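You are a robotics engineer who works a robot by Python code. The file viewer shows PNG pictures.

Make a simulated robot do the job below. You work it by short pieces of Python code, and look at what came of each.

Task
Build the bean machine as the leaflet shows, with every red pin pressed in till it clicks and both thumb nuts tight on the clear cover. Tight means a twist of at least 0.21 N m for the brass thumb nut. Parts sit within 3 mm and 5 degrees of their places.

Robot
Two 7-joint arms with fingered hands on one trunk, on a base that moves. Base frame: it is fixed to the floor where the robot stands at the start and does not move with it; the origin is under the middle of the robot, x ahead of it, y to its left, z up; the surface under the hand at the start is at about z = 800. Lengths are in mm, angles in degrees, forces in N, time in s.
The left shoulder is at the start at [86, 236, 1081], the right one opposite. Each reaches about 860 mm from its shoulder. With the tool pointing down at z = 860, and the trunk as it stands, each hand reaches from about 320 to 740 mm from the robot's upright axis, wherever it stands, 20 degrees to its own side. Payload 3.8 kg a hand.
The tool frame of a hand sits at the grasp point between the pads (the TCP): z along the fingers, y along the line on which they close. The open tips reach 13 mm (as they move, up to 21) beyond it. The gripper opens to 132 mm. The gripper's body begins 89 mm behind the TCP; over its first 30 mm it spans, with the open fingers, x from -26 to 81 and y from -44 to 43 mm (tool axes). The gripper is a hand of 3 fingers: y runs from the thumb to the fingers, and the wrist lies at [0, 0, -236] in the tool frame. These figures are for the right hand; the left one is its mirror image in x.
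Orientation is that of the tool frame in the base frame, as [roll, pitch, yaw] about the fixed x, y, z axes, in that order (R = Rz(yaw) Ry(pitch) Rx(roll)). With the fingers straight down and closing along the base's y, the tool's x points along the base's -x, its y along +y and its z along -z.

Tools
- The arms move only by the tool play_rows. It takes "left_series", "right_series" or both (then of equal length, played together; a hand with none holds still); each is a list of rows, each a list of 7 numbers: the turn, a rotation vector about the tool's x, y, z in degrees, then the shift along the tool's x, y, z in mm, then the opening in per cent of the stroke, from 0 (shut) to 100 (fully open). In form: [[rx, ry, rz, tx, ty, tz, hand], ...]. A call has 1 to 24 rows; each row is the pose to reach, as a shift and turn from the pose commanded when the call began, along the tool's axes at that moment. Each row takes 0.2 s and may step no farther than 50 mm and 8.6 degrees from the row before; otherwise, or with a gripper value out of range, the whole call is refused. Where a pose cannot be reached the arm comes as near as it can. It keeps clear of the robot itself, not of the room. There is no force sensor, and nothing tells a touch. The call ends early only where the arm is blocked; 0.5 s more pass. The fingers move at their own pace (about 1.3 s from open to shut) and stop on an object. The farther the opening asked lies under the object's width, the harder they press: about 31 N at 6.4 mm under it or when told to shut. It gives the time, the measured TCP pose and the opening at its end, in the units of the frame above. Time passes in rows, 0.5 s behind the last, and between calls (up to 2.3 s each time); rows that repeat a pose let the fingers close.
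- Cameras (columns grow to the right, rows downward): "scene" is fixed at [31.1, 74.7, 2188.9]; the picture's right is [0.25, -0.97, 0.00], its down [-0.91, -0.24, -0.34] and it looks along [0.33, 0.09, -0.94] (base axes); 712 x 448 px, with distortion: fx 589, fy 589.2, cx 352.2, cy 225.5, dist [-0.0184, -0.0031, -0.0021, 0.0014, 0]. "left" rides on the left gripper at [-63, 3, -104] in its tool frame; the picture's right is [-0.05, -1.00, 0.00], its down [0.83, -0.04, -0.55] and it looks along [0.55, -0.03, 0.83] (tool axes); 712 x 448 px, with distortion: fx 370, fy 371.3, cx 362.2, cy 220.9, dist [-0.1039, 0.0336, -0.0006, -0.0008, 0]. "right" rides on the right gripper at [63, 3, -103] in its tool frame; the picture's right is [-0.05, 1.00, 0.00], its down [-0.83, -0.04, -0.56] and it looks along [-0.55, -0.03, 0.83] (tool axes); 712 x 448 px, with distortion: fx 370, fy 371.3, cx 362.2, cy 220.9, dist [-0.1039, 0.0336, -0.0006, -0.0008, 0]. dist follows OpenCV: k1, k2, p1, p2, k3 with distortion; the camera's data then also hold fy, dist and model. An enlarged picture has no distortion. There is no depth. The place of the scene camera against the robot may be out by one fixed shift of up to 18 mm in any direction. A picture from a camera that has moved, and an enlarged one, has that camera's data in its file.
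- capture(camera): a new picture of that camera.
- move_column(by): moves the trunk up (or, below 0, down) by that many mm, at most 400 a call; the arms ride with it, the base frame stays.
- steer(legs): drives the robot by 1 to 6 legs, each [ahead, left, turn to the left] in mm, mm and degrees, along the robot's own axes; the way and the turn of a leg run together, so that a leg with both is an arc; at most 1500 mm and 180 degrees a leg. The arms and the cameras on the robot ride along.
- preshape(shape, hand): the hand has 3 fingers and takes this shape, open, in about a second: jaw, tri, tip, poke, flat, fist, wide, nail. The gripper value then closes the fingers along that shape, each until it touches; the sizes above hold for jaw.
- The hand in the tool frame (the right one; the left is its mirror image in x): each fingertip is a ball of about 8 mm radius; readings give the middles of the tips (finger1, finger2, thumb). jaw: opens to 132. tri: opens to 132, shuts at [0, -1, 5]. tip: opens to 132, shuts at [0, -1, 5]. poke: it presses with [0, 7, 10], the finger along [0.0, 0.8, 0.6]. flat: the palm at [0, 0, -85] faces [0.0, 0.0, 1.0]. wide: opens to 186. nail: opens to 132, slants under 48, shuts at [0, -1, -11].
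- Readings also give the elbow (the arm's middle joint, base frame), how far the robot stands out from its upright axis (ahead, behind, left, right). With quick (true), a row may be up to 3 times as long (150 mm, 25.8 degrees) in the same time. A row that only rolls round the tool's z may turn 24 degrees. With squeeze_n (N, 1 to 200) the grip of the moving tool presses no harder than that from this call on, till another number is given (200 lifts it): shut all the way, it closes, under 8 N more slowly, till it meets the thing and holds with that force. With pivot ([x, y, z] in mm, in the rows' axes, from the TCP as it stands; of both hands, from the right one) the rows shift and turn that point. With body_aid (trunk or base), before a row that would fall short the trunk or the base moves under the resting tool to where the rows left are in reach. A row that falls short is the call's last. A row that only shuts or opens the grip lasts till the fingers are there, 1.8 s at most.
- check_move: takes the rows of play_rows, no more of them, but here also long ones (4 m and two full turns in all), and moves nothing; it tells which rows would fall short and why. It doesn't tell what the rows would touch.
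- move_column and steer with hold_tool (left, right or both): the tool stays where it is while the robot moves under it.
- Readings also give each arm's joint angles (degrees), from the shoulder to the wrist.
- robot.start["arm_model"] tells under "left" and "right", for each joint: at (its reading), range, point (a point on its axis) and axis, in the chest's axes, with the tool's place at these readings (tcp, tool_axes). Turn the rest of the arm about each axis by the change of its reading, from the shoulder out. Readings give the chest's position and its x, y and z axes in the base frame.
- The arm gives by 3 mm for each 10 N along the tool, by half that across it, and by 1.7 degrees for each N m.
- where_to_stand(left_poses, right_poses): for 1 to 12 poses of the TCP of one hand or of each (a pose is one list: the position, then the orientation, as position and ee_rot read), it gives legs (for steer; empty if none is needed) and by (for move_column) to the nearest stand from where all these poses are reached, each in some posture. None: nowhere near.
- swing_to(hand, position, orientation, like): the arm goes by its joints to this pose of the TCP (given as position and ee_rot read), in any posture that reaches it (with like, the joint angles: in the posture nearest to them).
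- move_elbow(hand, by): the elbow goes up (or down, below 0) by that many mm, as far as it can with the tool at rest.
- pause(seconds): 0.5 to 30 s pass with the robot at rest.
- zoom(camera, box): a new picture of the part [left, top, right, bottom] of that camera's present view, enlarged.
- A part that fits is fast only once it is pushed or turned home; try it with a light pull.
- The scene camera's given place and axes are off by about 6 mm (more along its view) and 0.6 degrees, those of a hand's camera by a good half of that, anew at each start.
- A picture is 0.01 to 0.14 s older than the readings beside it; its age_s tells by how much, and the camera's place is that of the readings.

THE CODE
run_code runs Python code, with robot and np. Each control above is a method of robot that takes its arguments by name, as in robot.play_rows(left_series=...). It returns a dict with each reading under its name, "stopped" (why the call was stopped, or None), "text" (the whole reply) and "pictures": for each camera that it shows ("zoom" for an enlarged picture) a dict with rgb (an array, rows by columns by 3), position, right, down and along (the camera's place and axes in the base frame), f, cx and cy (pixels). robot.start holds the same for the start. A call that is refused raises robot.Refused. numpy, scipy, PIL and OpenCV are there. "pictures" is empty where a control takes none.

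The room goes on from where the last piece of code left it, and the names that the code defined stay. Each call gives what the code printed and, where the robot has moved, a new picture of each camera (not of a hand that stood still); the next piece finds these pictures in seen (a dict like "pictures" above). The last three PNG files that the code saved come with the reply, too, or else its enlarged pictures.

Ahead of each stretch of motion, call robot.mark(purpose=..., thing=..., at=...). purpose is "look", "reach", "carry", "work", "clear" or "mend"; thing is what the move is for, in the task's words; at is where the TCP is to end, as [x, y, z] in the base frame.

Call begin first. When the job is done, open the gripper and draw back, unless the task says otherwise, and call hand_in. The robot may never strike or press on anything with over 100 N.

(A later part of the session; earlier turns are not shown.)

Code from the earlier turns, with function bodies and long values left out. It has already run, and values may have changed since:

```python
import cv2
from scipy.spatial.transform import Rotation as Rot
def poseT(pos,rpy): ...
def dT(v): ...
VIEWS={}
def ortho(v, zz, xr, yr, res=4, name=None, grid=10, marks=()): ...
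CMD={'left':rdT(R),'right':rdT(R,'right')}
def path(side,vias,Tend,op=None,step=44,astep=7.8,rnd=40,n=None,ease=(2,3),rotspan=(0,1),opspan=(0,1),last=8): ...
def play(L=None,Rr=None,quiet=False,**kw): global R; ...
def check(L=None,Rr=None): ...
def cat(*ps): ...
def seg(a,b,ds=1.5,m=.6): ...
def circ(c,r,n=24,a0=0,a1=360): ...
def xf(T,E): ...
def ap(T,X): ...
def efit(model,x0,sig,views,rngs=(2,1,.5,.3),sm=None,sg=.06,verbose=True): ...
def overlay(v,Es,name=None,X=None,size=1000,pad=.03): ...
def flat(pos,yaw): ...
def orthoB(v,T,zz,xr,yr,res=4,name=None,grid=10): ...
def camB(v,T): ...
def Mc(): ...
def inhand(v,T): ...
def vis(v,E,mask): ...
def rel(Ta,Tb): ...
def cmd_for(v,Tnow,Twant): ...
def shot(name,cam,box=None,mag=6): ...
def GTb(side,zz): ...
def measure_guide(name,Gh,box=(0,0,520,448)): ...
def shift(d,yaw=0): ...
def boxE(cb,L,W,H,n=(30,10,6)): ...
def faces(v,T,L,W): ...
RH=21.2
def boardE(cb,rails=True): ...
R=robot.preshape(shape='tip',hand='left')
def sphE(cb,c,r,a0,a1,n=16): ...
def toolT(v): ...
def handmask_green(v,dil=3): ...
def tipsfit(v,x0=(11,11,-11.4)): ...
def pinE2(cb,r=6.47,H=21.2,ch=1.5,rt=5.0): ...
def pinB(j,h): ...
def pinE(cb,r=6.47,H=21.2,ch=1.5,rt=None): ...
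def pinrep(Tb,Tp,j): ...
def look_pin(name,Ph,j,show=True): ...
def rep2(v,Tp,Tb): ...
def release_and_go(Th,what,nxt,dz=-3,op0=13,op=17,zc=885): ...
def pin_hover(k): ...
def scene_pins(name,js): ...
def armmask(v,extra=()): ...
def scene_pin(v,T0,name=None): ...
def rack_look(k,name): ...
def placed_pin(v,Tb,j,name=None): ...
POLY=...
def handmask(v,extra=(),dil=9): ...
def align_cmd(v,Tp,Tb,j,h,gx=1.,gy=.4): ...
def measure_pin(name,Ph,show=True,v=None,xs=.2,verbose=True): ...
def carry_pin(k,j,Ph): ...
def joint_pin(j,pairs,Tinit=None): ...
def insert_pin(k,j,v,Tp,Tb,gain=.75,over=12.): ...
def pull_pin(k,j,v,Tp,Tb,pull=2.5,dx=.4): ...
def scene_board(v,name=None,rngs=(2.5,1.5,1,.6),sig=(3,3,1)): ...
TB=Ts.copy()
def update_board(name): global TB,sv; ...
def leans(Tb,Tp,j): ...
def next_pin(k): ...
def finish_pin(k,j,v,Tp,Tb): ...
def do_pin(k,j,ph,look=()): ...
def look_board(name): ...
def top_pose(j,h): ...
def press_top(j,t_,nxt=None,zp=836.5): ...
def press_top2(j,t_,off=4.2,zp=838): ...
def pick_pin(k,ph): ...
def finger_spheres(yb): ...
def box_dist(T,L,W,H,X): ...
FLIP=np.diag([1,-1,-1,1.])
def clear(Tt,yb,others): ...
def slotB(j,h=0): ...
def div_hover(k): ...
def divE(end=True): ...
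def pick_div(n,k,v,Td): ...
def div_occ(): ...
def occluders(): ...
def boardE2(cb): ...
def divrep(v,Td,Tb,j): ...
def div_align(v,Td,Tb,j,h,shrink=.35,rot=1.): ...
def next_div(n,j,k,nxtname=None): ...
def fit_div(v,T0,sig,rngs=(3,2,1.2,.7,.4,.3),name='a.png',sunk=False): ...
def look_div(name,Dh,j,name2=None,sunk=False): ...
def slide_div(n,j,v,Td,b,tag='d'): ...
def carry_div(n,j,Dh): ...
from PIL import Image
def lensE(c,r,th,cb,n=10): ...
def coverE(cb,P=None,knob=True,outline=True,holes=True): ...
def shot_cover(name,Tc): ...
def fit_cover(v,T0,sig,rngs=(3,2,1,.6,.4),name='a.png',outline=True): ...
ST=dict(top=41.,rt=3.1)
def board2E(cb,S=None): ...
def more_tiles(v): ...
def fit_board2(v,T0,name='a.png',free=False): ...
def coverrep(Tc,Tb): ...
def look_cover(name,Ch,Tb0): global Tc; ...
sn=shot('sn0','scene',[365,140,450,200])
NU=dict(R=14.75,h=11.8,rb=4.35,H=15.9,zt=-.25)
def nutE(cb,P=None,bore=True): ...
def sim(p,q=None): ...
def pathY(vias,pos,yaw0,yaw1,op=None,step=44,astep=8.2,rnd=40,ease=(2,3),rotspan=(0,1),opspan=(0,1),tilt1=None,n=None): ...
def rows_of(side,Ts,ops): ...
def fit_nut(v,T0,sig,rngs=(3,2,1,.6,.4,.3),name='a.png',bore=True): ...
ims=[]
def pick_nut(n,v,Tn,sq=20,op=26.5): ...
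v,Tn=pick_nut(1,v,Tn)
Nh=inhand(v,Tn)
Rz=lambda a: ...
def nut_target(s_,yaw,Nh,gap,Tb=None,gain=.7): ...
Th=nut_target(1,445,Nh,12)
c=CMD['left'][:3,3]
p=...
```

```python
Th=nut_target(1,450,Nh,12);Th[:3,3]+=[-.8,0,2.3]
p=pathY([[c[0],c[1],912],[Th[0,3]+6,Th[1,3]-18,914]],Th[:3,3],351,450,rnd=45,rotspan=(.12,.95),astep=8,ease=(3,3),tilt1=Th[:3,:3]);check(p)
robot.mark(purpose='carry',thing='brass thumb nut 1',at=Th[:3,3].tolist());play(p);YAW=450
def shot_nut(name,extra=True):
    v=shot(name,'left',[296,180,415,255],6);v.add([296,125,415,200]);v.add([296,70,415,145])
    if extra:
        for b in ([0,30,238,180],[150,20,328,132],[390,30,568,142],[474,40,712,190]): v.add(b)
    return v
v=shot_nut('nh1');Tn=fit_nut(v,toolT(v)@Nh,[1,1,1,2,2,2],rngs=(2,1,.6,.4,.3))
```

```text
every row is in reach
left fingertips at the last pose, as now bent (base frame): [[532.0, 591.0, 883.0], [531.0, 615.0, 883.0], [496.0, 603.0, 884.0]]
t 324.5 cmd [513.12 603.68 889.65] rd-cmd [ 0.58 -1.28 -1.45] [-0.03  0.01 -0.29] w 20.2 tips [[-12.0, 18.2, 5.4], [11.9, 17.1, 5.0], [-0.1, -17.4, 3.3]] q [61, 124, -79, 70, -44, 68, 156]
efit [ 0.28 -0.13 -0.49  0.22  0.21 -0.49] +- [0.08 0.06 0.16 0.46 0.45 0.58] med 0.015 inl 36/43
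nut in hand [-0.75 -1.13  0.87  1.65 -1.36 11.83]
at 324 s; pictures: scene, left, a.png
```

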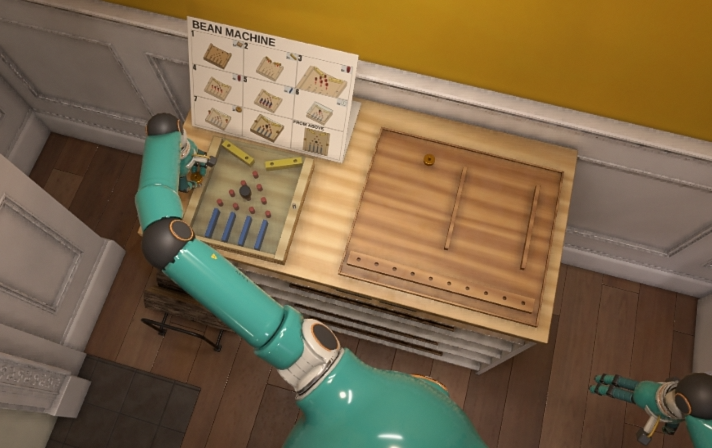

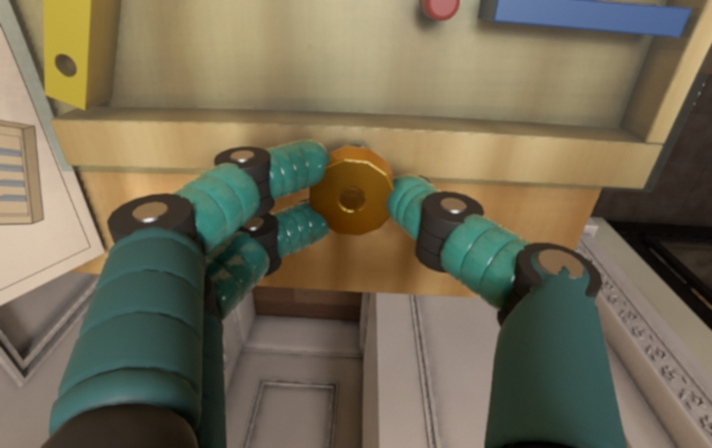

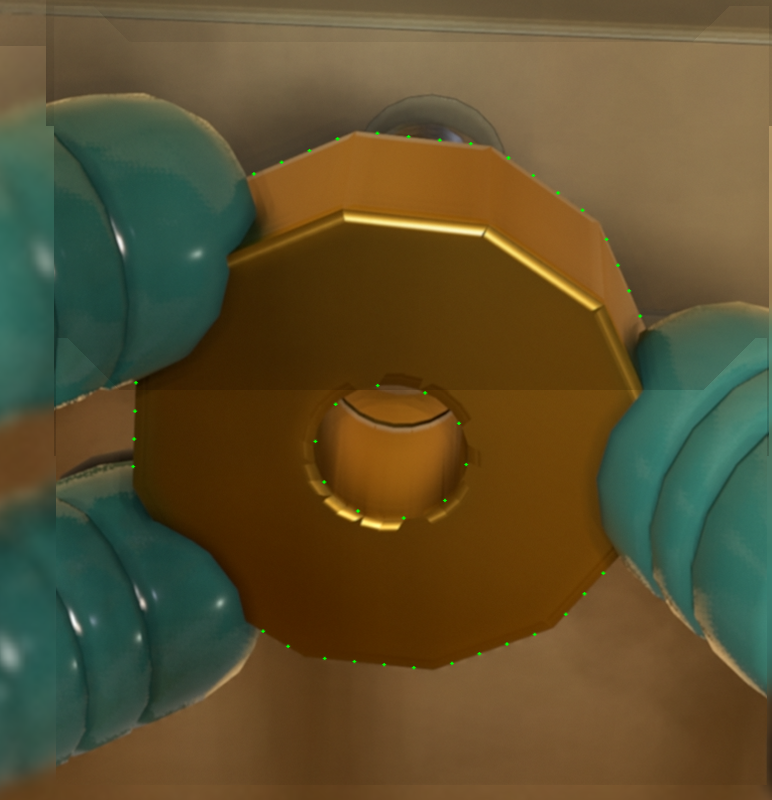

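```python
for b in ([20,95,139,170],[570,115,689,190],[600,10,712,81],[400,0,519,75]): v.add(b)
def railE(cb,s_):
    E=[seg([-130,s_*112.2,RH],[136,s_*112.2,RH],50),seg([-140,s_*134.65,RH],[136,s_*134.65,RH],50),seg([137.8,s_*112.2,RH],[137.8,s_*134.6,RH],10),seg([-141.7,s_*112.2,RH],[-141.7,s_*134.6,RH],10),
       seg([-132.2,s_*40,RH],[-132.2,s_*110,RH],12),seg([-141.7,s_*40,RH],[-141.7,s_*110,RH],12)]
    if s_*cb[1]<105: E.append(seg([-128,s_*112.2,0],[110,s_*112.2,0],40))
    return np.vstack(E)
def nutocc(Tn): return ap(Tn,np.vstack([circ([0,0,0],15.3,12)[:,:3],circ([0,0,-11.5],15.3,12)[:,:3]]))
def fit_rail(v,s_,T0,Tn,name='b.png',rngs=(2.5,1.5,1,.6,.4,.3),sig=(2,2,2,.3,.3,.4)):
    # turned about the stud, so that the priors mean what they say
    S=dT([-1.9,s_*123.45,RH,0,0,0]);Si=np.linalg.inv(S);E=railE(camB(v,T0),s_);E=E[vis(v,xf(T0,E),handmask(v,[nutocc(Tn)]))]
    x,sd=efit(lambda x,v:xf(T0@S@dT(x)@Si,E),np.zeros(6),sig,[v],rngs=rngs,sg=.08);T=T0@S@dT(x)@Si
    if name: overlay(v,[xf(T,E),xf(T,circ([-1.9,s_*123.45,RH],3.9,24))],name,size=1800,pad=.02)
    return T
def nutrep(Tn,Tb,s_):
    D=np.linalg.inv(Tb)@Tn;o=ap(D,[[0,0,-NU['H']]])[0]-[-1.9,s_*123.45,ST['top']];print('nut underside off',o,'axis lean',np.degrees(D[:2,2]),'yaw %.1f'%rel(Tb,Tn)[5]);return o
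Tb=fit_rail(v,1,TB,Tn);o=nutrep(Tn,Tb,1)
c=ap(Tb,[[-1.9,123.45,RH]])[0];overlay(v,[xf(Tb,circ([-1.9,123.45,RH],3.9,36))],'a.png',X=[c+[10,10,0],c-[10,10,0]],size=600,pad=.01)
s2=shot('snh','scene',[170,150,229,205]);overlay(s2,[xf(TB@np.linalg.inv(Tb)@Tn,nutE(camB(s2,Tn))),xf(TB,circ([-1.9,123.45,RH],3.9,12))],'c.png',size=700,pad=.01)
```

```text
efit [-1.01 -0.22 -1.   -0.14  0.02 -0.08] +- [0.36 0.13 0.35 0.11 0.14 0.05] med 0.077 inl 93/130
nut underside off [ 1.64 -1.5  11.95] axis lean [ 0.88 -0.23] yaw 101.2
at 324 s; pictures: b.png, a.png, c.png
```

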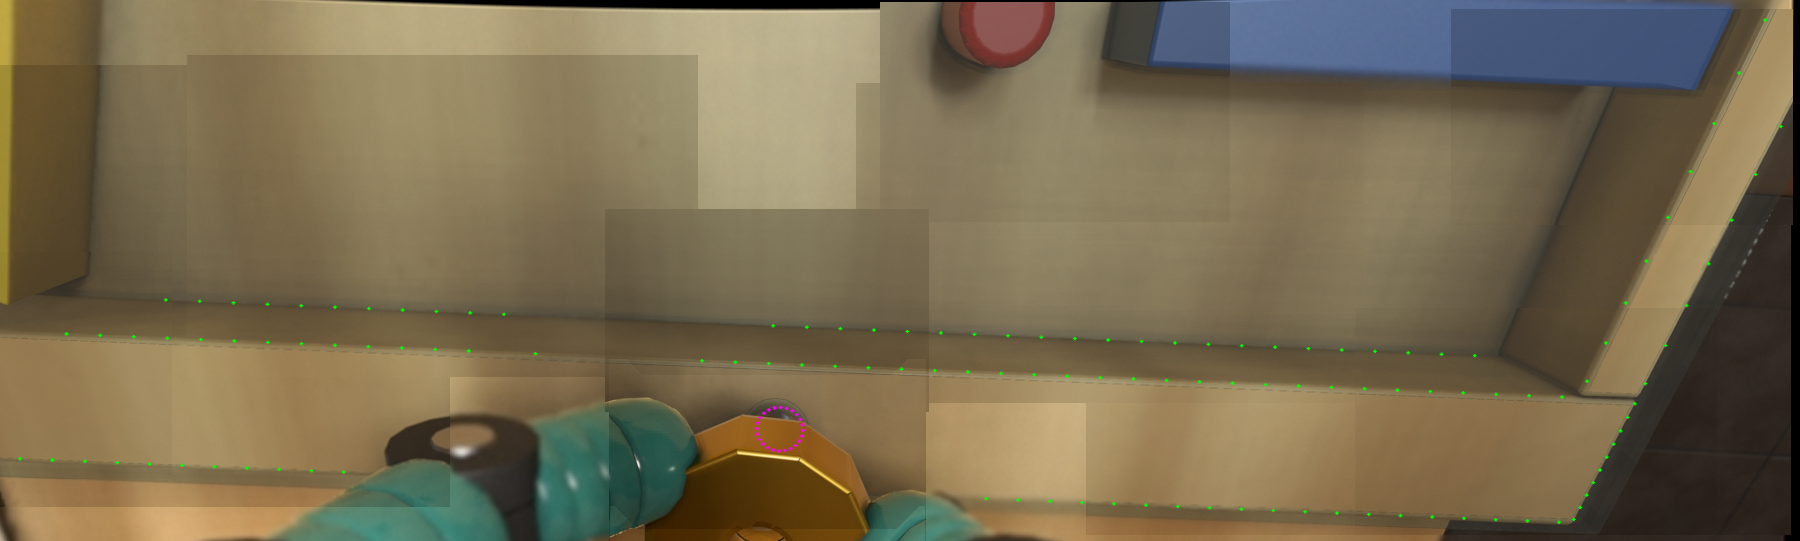

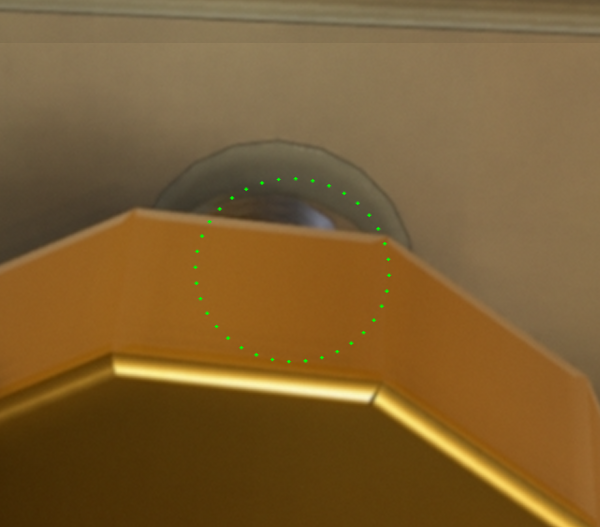

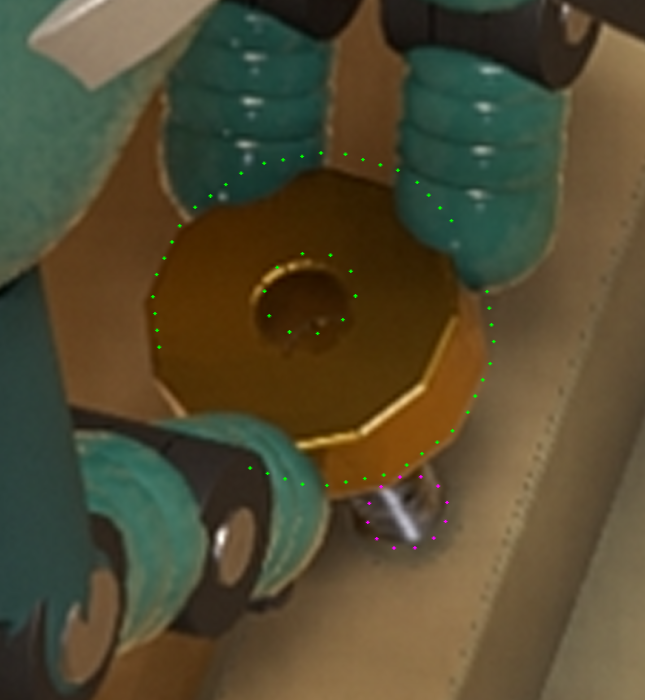

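```python
ims=[orthoB(v,Tb,RH,xr,(100,145),14,None,5) for xr in((122,145),(-14,10),(-148,-125))]
Image.fromarray(np.vstack(ims)).save('a.png')
ims=[orthoB(s2,TB,RH,(-14,12),(108,140),20,None,5),orthoB(VIEWS['cb3'],fit_board2(VIEWS['cb3'],TB,None)[0],RH,(-14,12),(108,140),20,None,5)]
Image.fromarray(np.hstack(ims)).save('b.png')
Image.fromarray((handmask(v,[nutocc(Tn)])>0).astype(np.uint8)*255).save('c.png')
```

```text
efit [ 0.61 -0.35  0.96  0.   -0.06  0.06  0.   -0.  ] +- [0.03 0.11 0.03 0.08 0.02 0.04 0.01 0.01] med 0.022 inl 95/108
at 324 s; pictures: a.png, b.png, c.png
```

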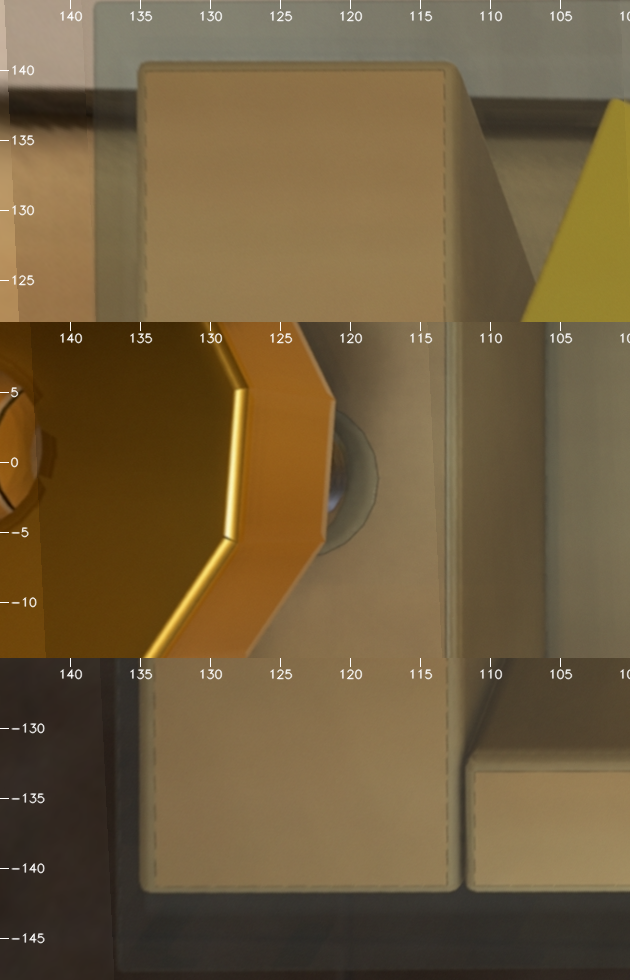

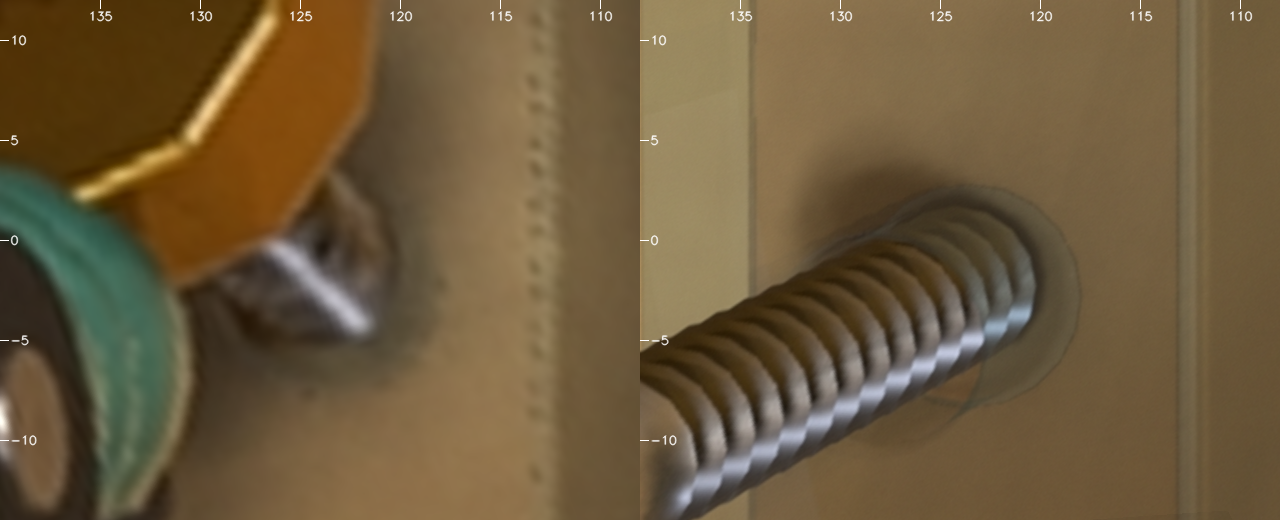

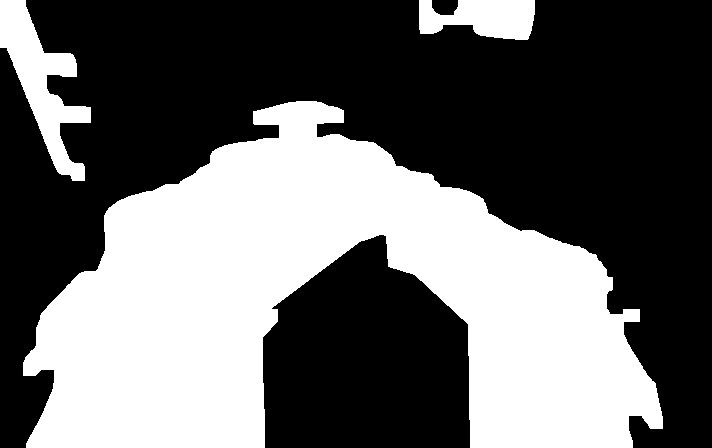

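```python
def polymask(v,extra=(),dil=9):
    m=np.zeros((448,712),np.uint8);cv2.fillPoly(m,POLY,1)
    for X in extra: cv2.fillConvexPoly(m,cv2.convexHull(v.px(X).round().astype(np.int32)),1)
    return cv2.dilate(m,np.ones((dil,dil),np.uint8))
def fit_rail(v,s_,T0,Tn,name='b.png',rngs=(3,2,1.2,.8,.5),sig=(2,2,2,.2,.2,.4),mask=None):
    S=dT([-1.9,s_*123.45,RH,0,0,0]);Si=np.linalg.inv(S);E=railE(camB(v,T0),s_);E=E[vis(v,xf(T0,E),polymask(v,[nutocc(Tn)]) if mask is None else mask)]
    x,sd=efit(lambda x,v:xf(T0@S@dT(x)@Si,E),np.zeros(6),sig,[v],rngs=rngs,sg=.15,sm=2.5);T=T0@S@dT(x)@Si
    if name: overlay(v,[xf(T,E),xf(T,circ([-1.9,s_*123.45,RH],3.9,24))],name,size=1800,pad=.02)
    return T
Tb=fit_rail(v,1,TB,Tn);o=nutrep(Tn,Tb,1)
ims=[orthoB(v,Tb,RH,xr,(100,145),14,None,5) for xr in((122,145),(-14,10),(-148,-125))]
Image.fromarray(np.vstack(ims)).save('a.png')
def scene_nut(name,Tn0,s_,pic='c.png'):
    u=sv.px(Tn0[:3,3][None])[0];s2=shot(name,'scene',[u[0]-30,u[1]-19,u[0]+29,u[1]+19]);E=nutE(camB(s2,Tn0));E=E[vis(s2,xf(Tn0,E),handmask_green(s2,dil=1))] if 0 else E
    x,sd=efit(lambda x,v:xf(dT([x[0],x[1],0,0,0,0])@Tn0,E),np.zeros(2),[2,2],[s2],rngs=(2,1.2,.8,.5),sg=.12);T=dT([x[0],x[1],0,0,0,0])@Tn0
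    if pic: overlay(s2,[xf(T,E)],pic,size=600,pad=.008)
    return T
nutrep(scene_nut('snh',TB@np.linalg.inv(Tb)@Tn,1),TB,1)
```

```text
efit [ 0.24 -0.66  0.57 -0.21 -0.05 -0.03] +- [0.33 0.05 0.08 0.12 0.15 0.06] med 0.098 inl 103/161
nut underside off [ 0.43 -1.09 10.38] axis lean [ 0.95 -0.3 ] yaw 101.1
efit [-0.    0.33] +- [0.08 0.06] med 0.090 inl 30/54
nut underside off [ 0.43 -0.76 10.38] axis lean [ 0.95 -0.3 ] yaw 101.1
at 324 s; pictures: b.png, a.png, c.png
```

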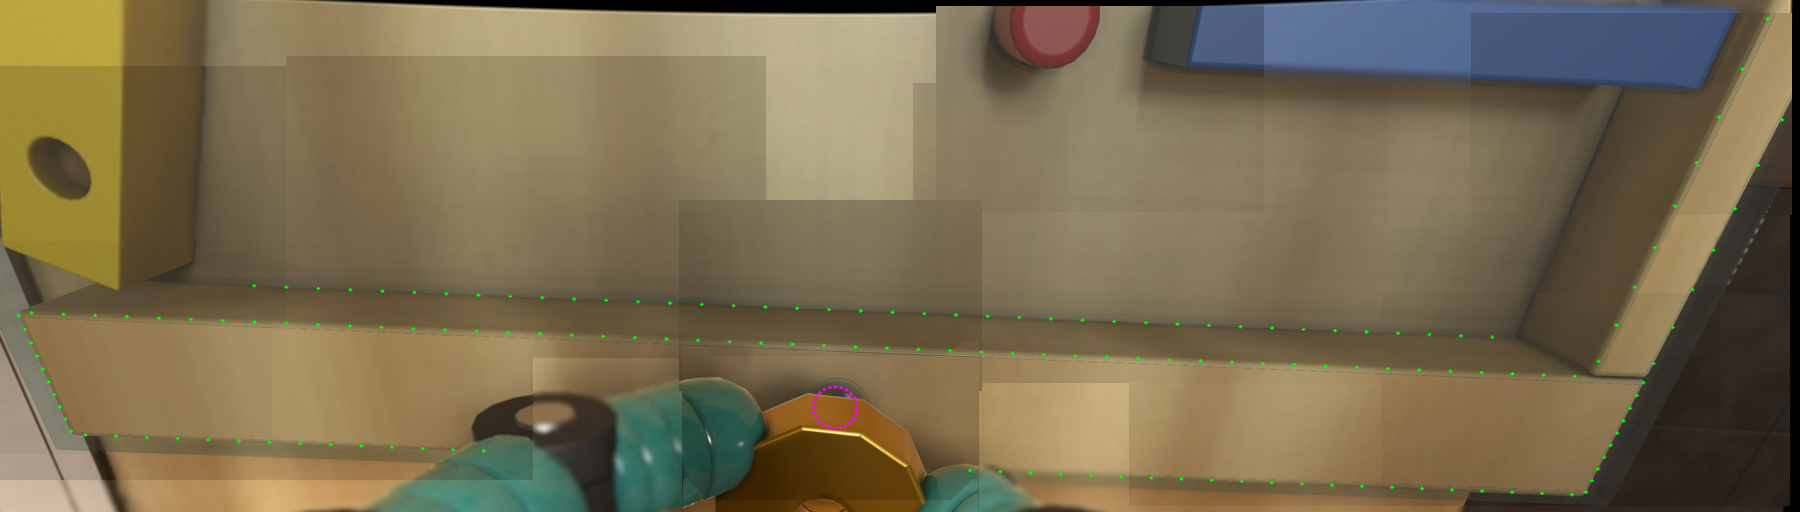

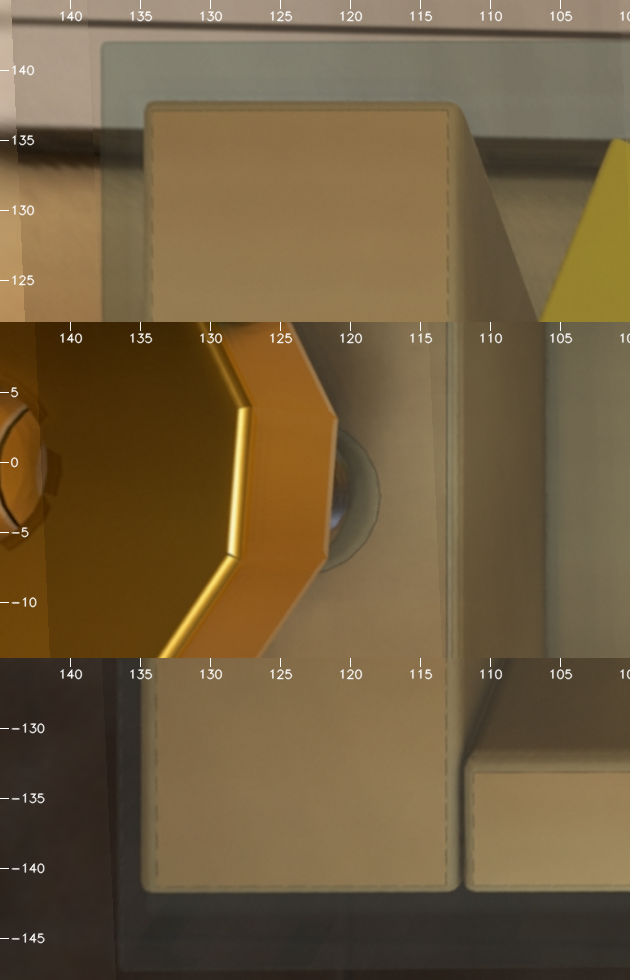

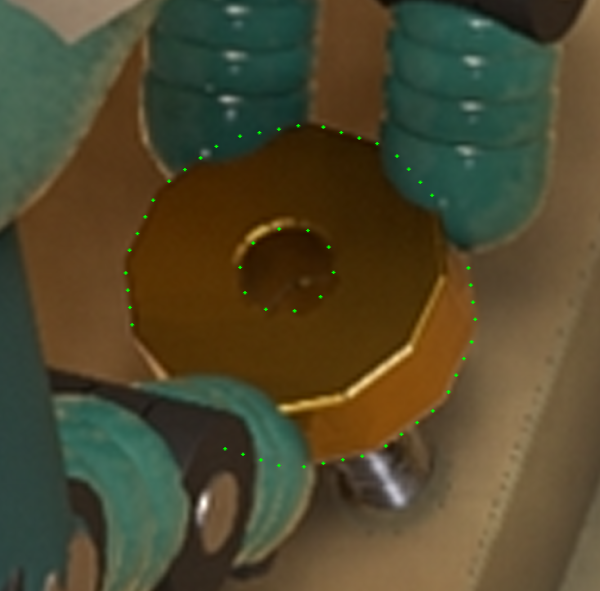

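```python
Nh=inhand(v,Tn)
def nut_cmd(v,Tn,Tb,s_,zz,g=.75,gl=.7):
    """command that sets the nut's underside zz above the stud top, centred and level"""
    D=np.linalg.inv(Tb)@Tn;u=ap(D,[[0,0,-NU['H']]])[0];w=np.array([-1.9,s_*123.45,ST['top']+zz]);w[:2]=u[:2]+g*(w[:2]-u[:2])
    W=np.eye(4);W[:3,:3]=Rot.from_rotvec(gl*np.cross(D[:3,2],[0,0,1])).as_matrix()@D[:3,:3];W[:3,3]=w+W[:3,2]*NU['H']
    return cmd_for(v,Tn,Tb@W)
def look_nut(name,s_,Tb0=None,n2='b.png'):
    global Nh
    v=shot_nut(name)
    for b in ([10,95,129,170],[580,115,699,190],[593,10,712,85]): v.add(b)
    Tn=fit_nut(v,toolT(v)@Nh,[1,1,1,1.5,1.5,2],rngs=(2,1,.6,.4,.3));Nh=inhand(v,Tn);Tb=fit_rail(v,s_,TB if Tb0 is None else Tb0,Tn,n2);v.o=nutrep(Tn,Tb,s_)
    print('defl',(TB@np.linalg.inv(Tb)@toolT(v))[:3,3]-CMD['left'][:3,3]);return v,Tn,Tb
print('defl',(TB@np.linalg.inv(Tb)@toolT(v))[:3,3]-CMD['left'][:3,3])
T1=nut_cmd(v,Tn,Tb,1,3.5);rows=[T1]+[dT([0,0,-d,0,0,0])@T1 for d in(3,5.5,7.5)]
robot.mark(purpose='carry',thing='brass thumb nut 1 onto its stud',at=rows[-1][:3,3].tolist())
play((rows,[0]*4));v,Tn,Tb=look_nut('nh1b',1)
```

```text
defl [ 1.44 -1.46 -3.43]
t 325.6 cmd [512.64 604.53 875.25] rd-cmd [ 0.86 -1.13 -2.05] [-0.23  0.17  0.22] w 20.2 tips [[-12.0, 18.2, 5.4], [11.9, 17.1, 5.0], [-0.1, -17.4, 3.3]] q [61, 124, -81, 70, -42, 65, 155]
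efit [ 0.03  0.09 -0.04 -0.17 -0.07  0.01] +- [0.08 0.06 0.16 0.48 0.43 0.64] med 0.014 inl 38/42
nut in hand [-0.74 -1.03  0.84  1.48 -1.43 11.84]
efit [-0.18 -1.09  1.02 -0.13 -0.02 -0.01] +- [0.4  0.05 0.08 0.14 0.17 0.07] med 0.076 inl 87/149
nut underside off [ 0.17  0.37 -3.89] axis lean [0.18 0.07] yaw 101.6
defl [ 1.53 -0.78 -3.28]
at 326 s; pictures: scene, left, a.png, b.png
```

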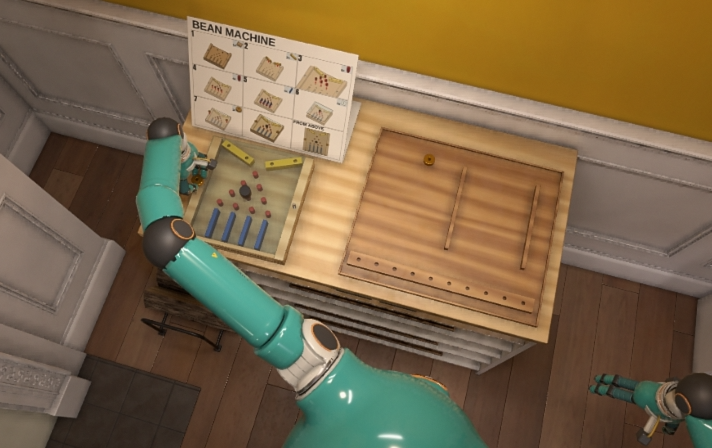

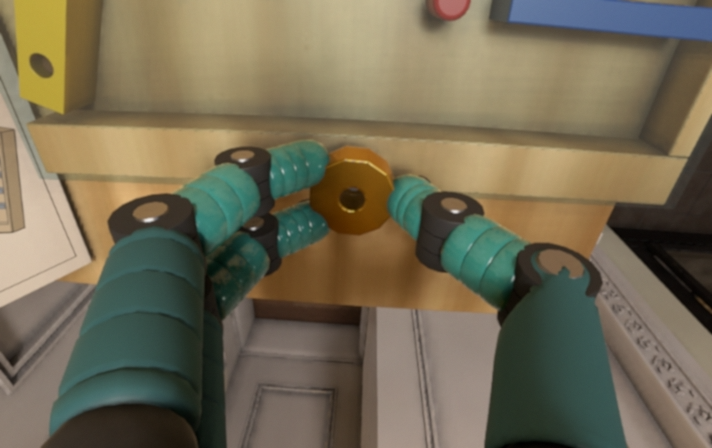

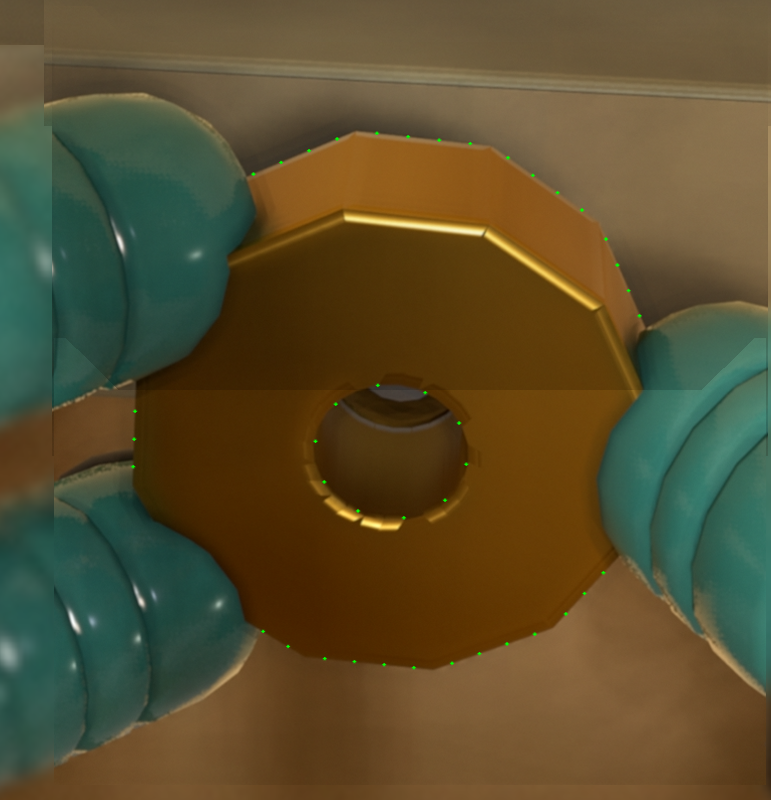

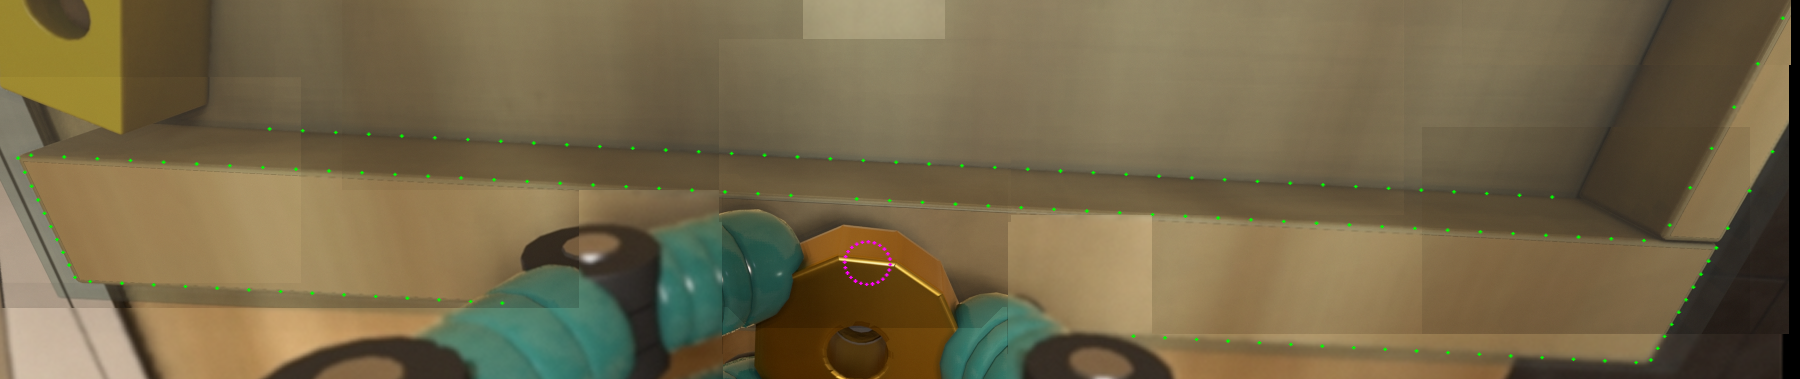

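```python
T1=shift([0,0,-5.5]);robot.mark(purpose='carry',thing='brass thumb nut 1 onto its stud',at=T1[:3,3].tolist())
play(path('left',[],T1,n=3,ease=(0,0)));v,Tn,Tb=look_nut('nh1c',1,n2=None)
```

```text
t 326.5 cmd [512.64 604.53 869.75] rd-cmd [ 0.66  0.07 -0.75] [-0.23  0.17  0.22] w 20.2 tips [[-12.0, 18.2, 5.4], [11.9, 17.1, 5.0], [-0.4, -18.0, 4.0]] q [61, 123, -82, 70, -42, 64, 155]
efit [-0.18  0.05  0.19 -0.13 -0.56  0.13] +- [0.08 0.06 0.16 0.46 0.45 0.62] med 0.009 inl 38/42
nut in hand [-0.93 -1.03  1.02  1.34 -1.99 11.95]
efit [ 1.03 -0.89  2.23 -0.05 -0.04 -0.07] +- [0.44 0.06 0.09 0.15 0.18 0.07] med 0.077 inl 75/144
nut underside off [-0.65  0.64 -9.66] axis lean [ 0.19 -0.46] yaw 101.8
defl [ 0.71 -0.47 -3.74]
at 327 s; pictures: scene, left, a.png
```

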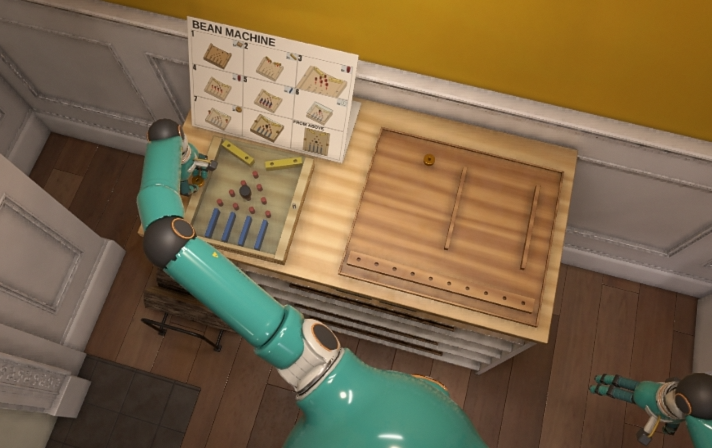

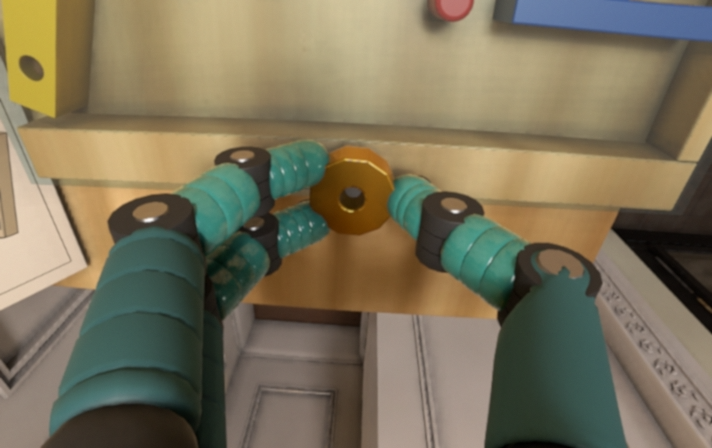

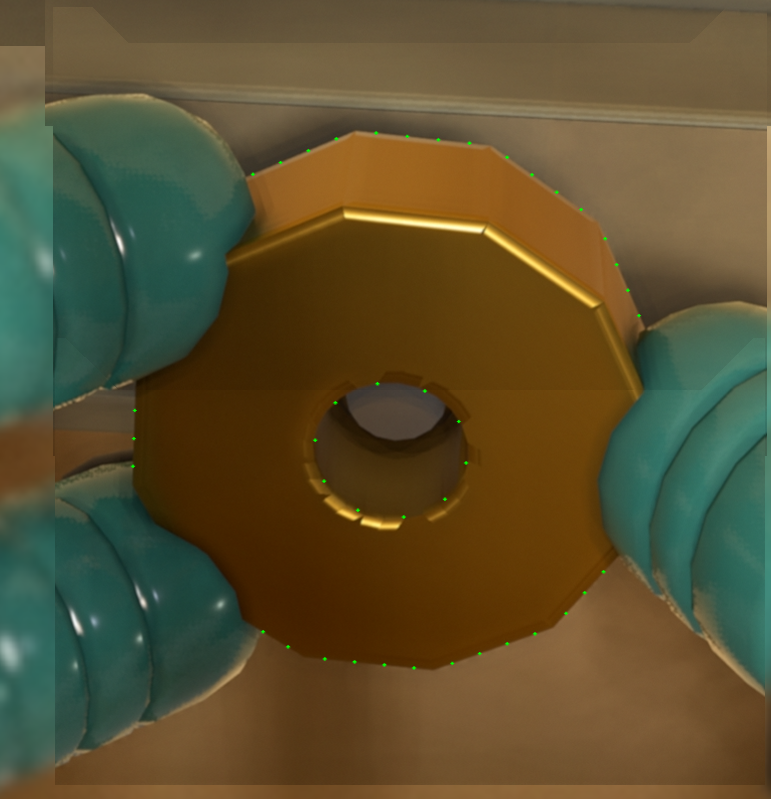

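```python
T1=shift([.3,-.4,-5.0]);robot.mark(purpose='carry',thing='brass thumb nut 1 onto its stud',at=T1[:3,3].tolist())
play(path('left',[],T1,n=3,ease=(0,1)));v,Tn,Tb=look_nut('nh1d',1,n2='b.png')
```

```text
t 327.2 cmd [512.94 604.13 864.75] rd-cmd [ 1.26 -0.63  2.75] [-0.03 -0.03  0.42] w 20.1 tips [[-12.0, 18.2, 5.4], [11.9, 17.1, 5.0], [-0.4, -18.0, 4.0]] q [61, 123, -82, 70, -42, 64, 155]
efit [ 0.08  0.02  0.56  0.17 -0.02 -0.09] +- [0.08 0.06 0.16 0.47 0.46 0.66] med 0.011 inl 37/41
nut in hand [-0.88 -1.01  1.59  1.51 -2.01 11.86]
efit [ 1.13 -1.16  1.37 -0.11 -0.05  0.02] +- [0.44 0.06 0.09 0.15 0.17 0.07] med 0.091 inl 68/137
nut underside off [-0.71  0.62 -9.62] axis lean [ 0.17 -0.62] yaw 101.7
defl [ 0.39 -0.2   0.74]
at 327 s; pictures: scene, a.png, b.png
```

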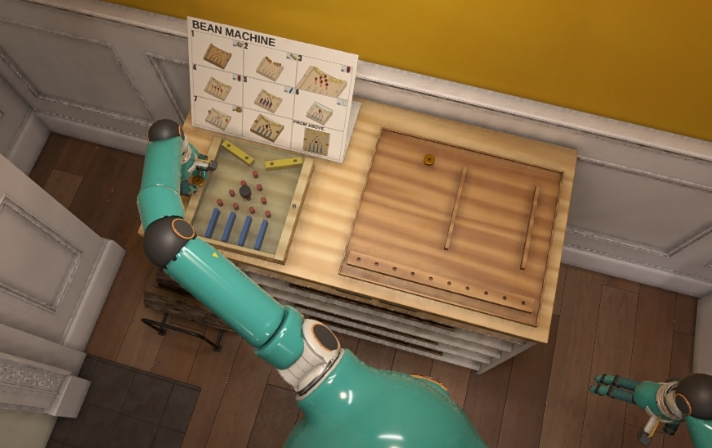

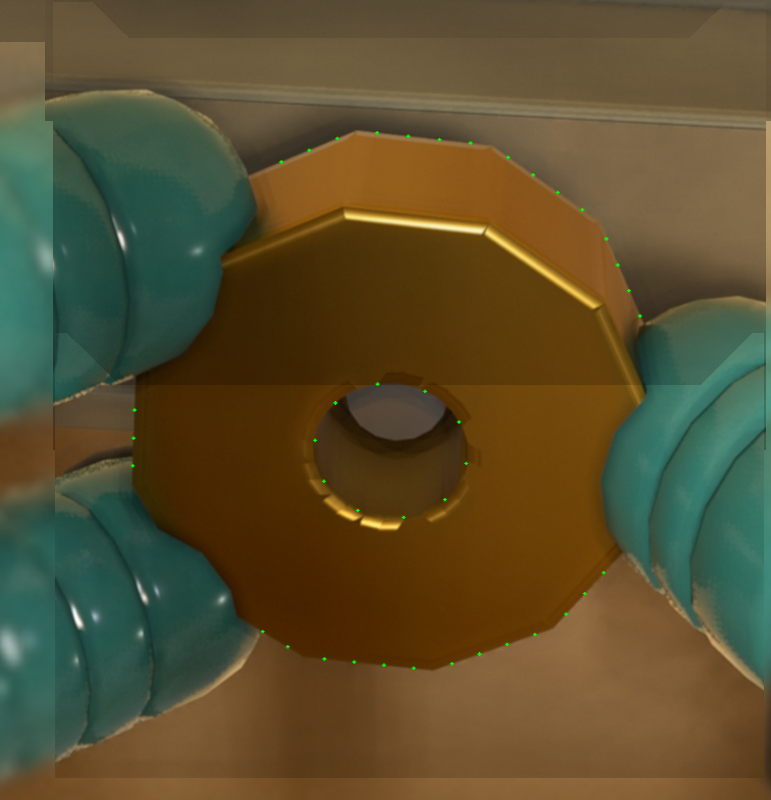

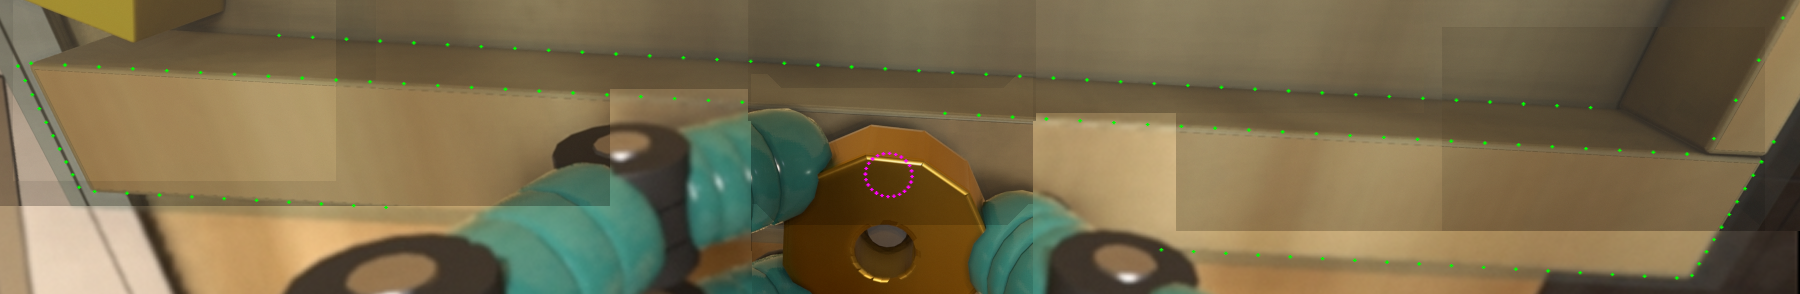

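```python
def stud_depth(v,Tn,d0,name=None):
    """how far the stud's top lies under the nut's top"""
    cb=camB(v,Tn);a=np.degrees(np.arctan2(cb[1],cb[0]))+180;E=circ([0,0,0],ST['rt'],14,a-55,a+55)
    x,sd=efit(lambda x,v:xf(Tn@dT([x[1],x[2],-x[0],0,0,0]),E),[d0,0,0],[3,.02,.1],[v],rngs=(.8,.6,.4,.2),sg=.04,verbose=False)
    if name: overlay(v,[xf(Tn@dT([x[1],x[2],-x[0],0,0,0]),circ([0,0,0],ST['rt'],24))],name,size=500,pad=.025)
    print('stud top under nut top %.2f'%x[0],x[1:]);return x[0]
dpt=stud_depth(v,Tn,7,'c.png')
def turn(ang,dz,op=0,step=8.4,dxy=(0,0),zspan=(0,1),ease=True):
    T0=CMD['left'];pv=(T0@Nh)[:3,3];n=1
    while True:
        k=np.arange(n);w=np.minimum(1,np.minimum((k+1)/2,(n-k)/2)) if ease else np.ones(n);u=np.cumsum(w)/w.sum()
        if np.diff(np.r_[0,u]).max()*abs(ang)<=step: break
        n+=1
    Ts=[]
    for a in u:
        T=T0.copy();T[:3,:3]=Rz(a*ang)@T0[:3,:3];T[:3,3]=pv+Rz(a*ang)@(T0[:3,3]-pv)+[dxy[0]*a,dxy[1]*a,dz(a) if callable(dz) else dz*a];Ts.append(T)
    return Ts,[op]*n
p=turn(-180,lambda a:3.0*min(1,a*8)-.6*a);check(p);print(len(p[0]))
```

```text
stud top under nut top 7.12 [-0.   -0.01]
every row is in reach
left fingertips at the last pose, as now bent (base frame): [[497.0, 614.0, 861.0], [498.0, 590.0, 860.0], [533.0, 602.0, 861.0]]
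23
at 327 s; pictures: scene, c.png
```

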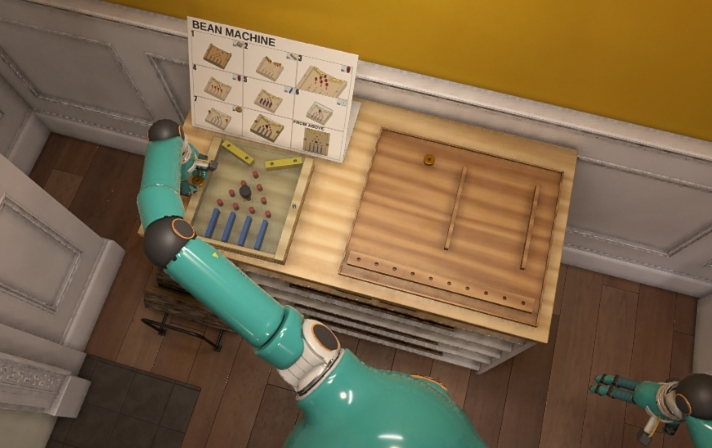

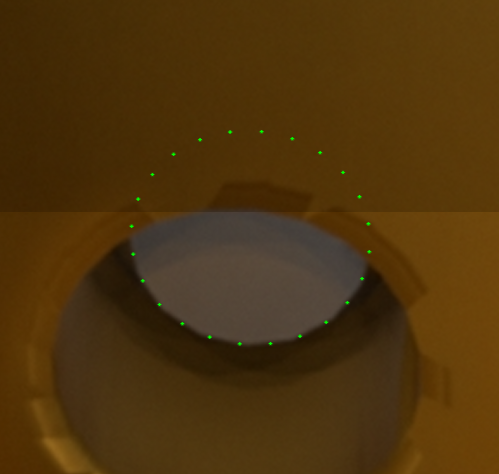

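```python
robot.mark(purpose='work',thing='screw down brass thumb nut 1',at=p[0][-1][:3,3].tolist())
play(p);YAW-=180
v=shot_nut('nt1');Tn=fit_nut(v,toolT(v)@Nh,[1,1,1,1.5,1.5,4],rngs=(2,1,.6,.4,.3));Nh=inhand(v,Tn);dpt=stud_depth(v,Tn,6,'c.png');print('nut in board',rel(TB,Tn))
```

```text
t 332.2 cmd [514.86 602.44 867.15] rd-cmd [ 2.34 -0.64  0.25] [ 0.03 -0.07  0.42] w 20.1 tips [[-11.1, 17.8, 5.4], [12.1, 15.8, 5.1], [-0.2, -18.5, 4.3]] q [76, 121, -88, 69, -54, 70, -19]
efit [ 0.96  0.35 -2.35  0.74  0.96  0.21] +- [0.11 0.07 0.28 0.63 1.05 0.81] med 0.063 inl 27/39
nut in hand [ 0.06 -0.39 -0.72  2.25 -1.06 12.11]
stud top under nut top 6.46 [0.   0.05]
nut in board [ -3.13 123.11  45.68   0.72   0.42 -77.96]
at 332 s; pictures: scene, left, a.png, c.png
```

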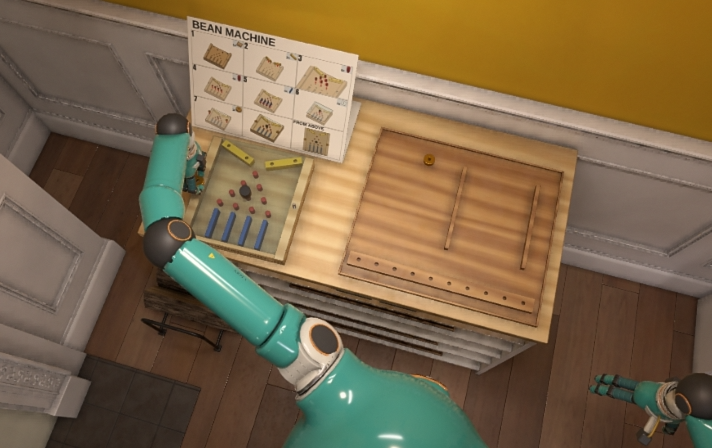

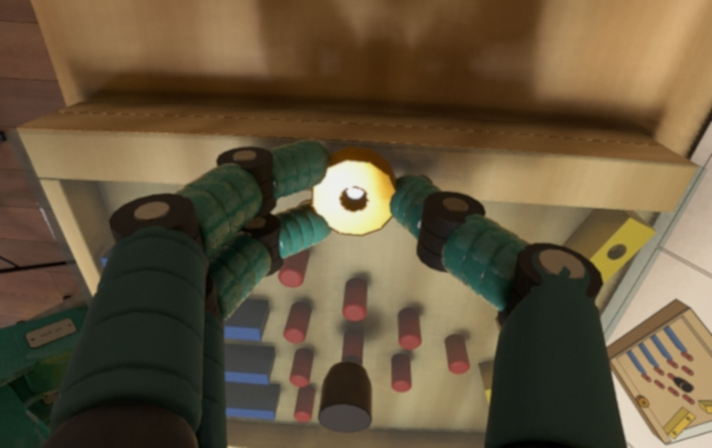

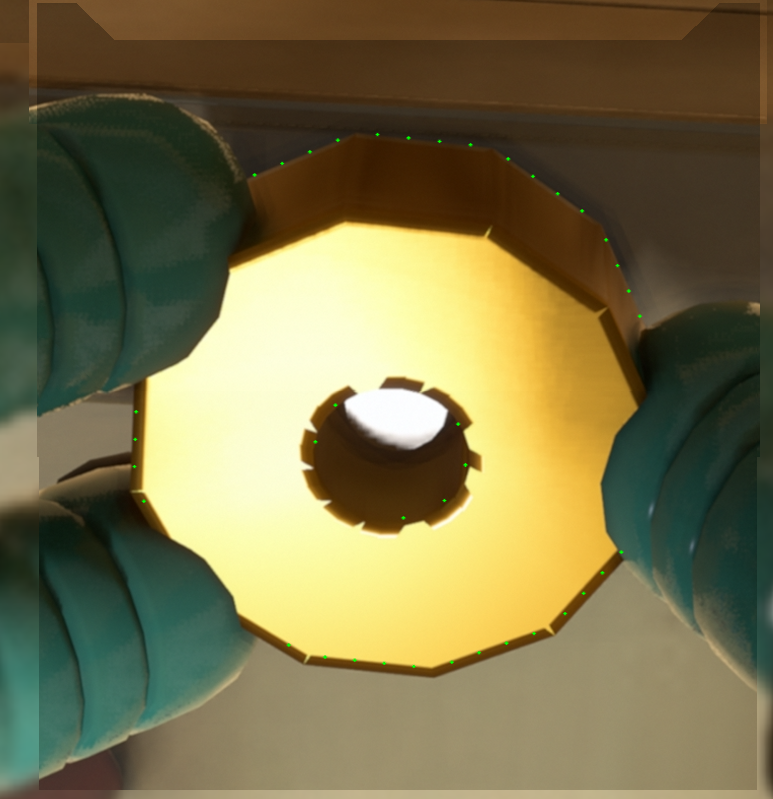

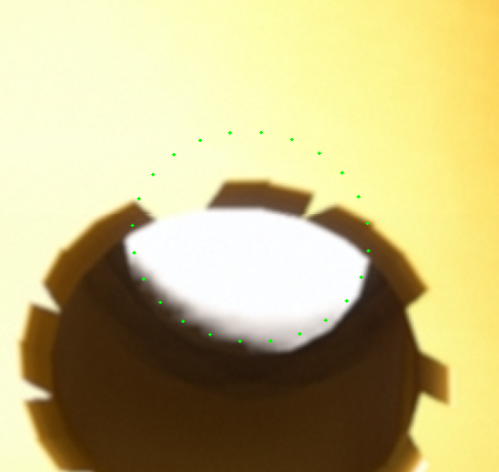

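```python
Nh=inhand(VIEWS['nh1d'],toolT(VIEWS['nh1d'])@FLIP@poseT([-.8,-1.0,1.3],[1.5,-1.8,11.9]))
update_board('sbn1');print(ap(TB,[[-1.9,123.45,40]]),(CMD['left']@Nh)[:3,3])
print([l for l in R['text'].split('\n') if 'allow' in l])
for a in(-140,-146,-152): check(turn(a,-.5))
print(robot.check_move(left_series=[[0,0,23*(i+1),0,0,.08*(i+1),0] for i in range(4)],pivot=[0,.7,0])['text'])
```

```text
efit [-0.01 -0.   -0.  ] +- [0.04 0.03 0.02] med 0.157 inl 79/176
board moved [-0.01 -0.   -0.  ]
[[514.95 602.64 860.39]] [513.9  603.21 868.5 ]
["left joints allow a turn about the tool's z of: [150.0, -190.0]"]
every row is in reach
left fingertips at the last pose, as now bent (base frame): [[534.0, 605.0, 860.0], [518.0, 622.0, 860.0], [499.0, 591.0, 860.0]]
every row is in reach
left fingertips at the last pose, as now bent (base frame): [[534.0, 603.0, 860.0], [520.0, 622.0, 860.0], [498.0, 592.0, 860.0]]
every row is in reach
left fingertips at the last pose, as now bent (base frame): [[534.0, 600.0, 860.0], [522.0, 621.0, 860.0], [497.0, 594.0, 860.0]]
every row is in reach
left fingertips at the last pose, as now bent (base frame): [[527.0, 618.0, 860.0], [503.0, 618.0, 860.0], [514.0, 582.0, 861.0]]
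at 332 s; pictures: scene, 1792_zoom.png, 1793_zoom.png, 1794_zoom.png
```

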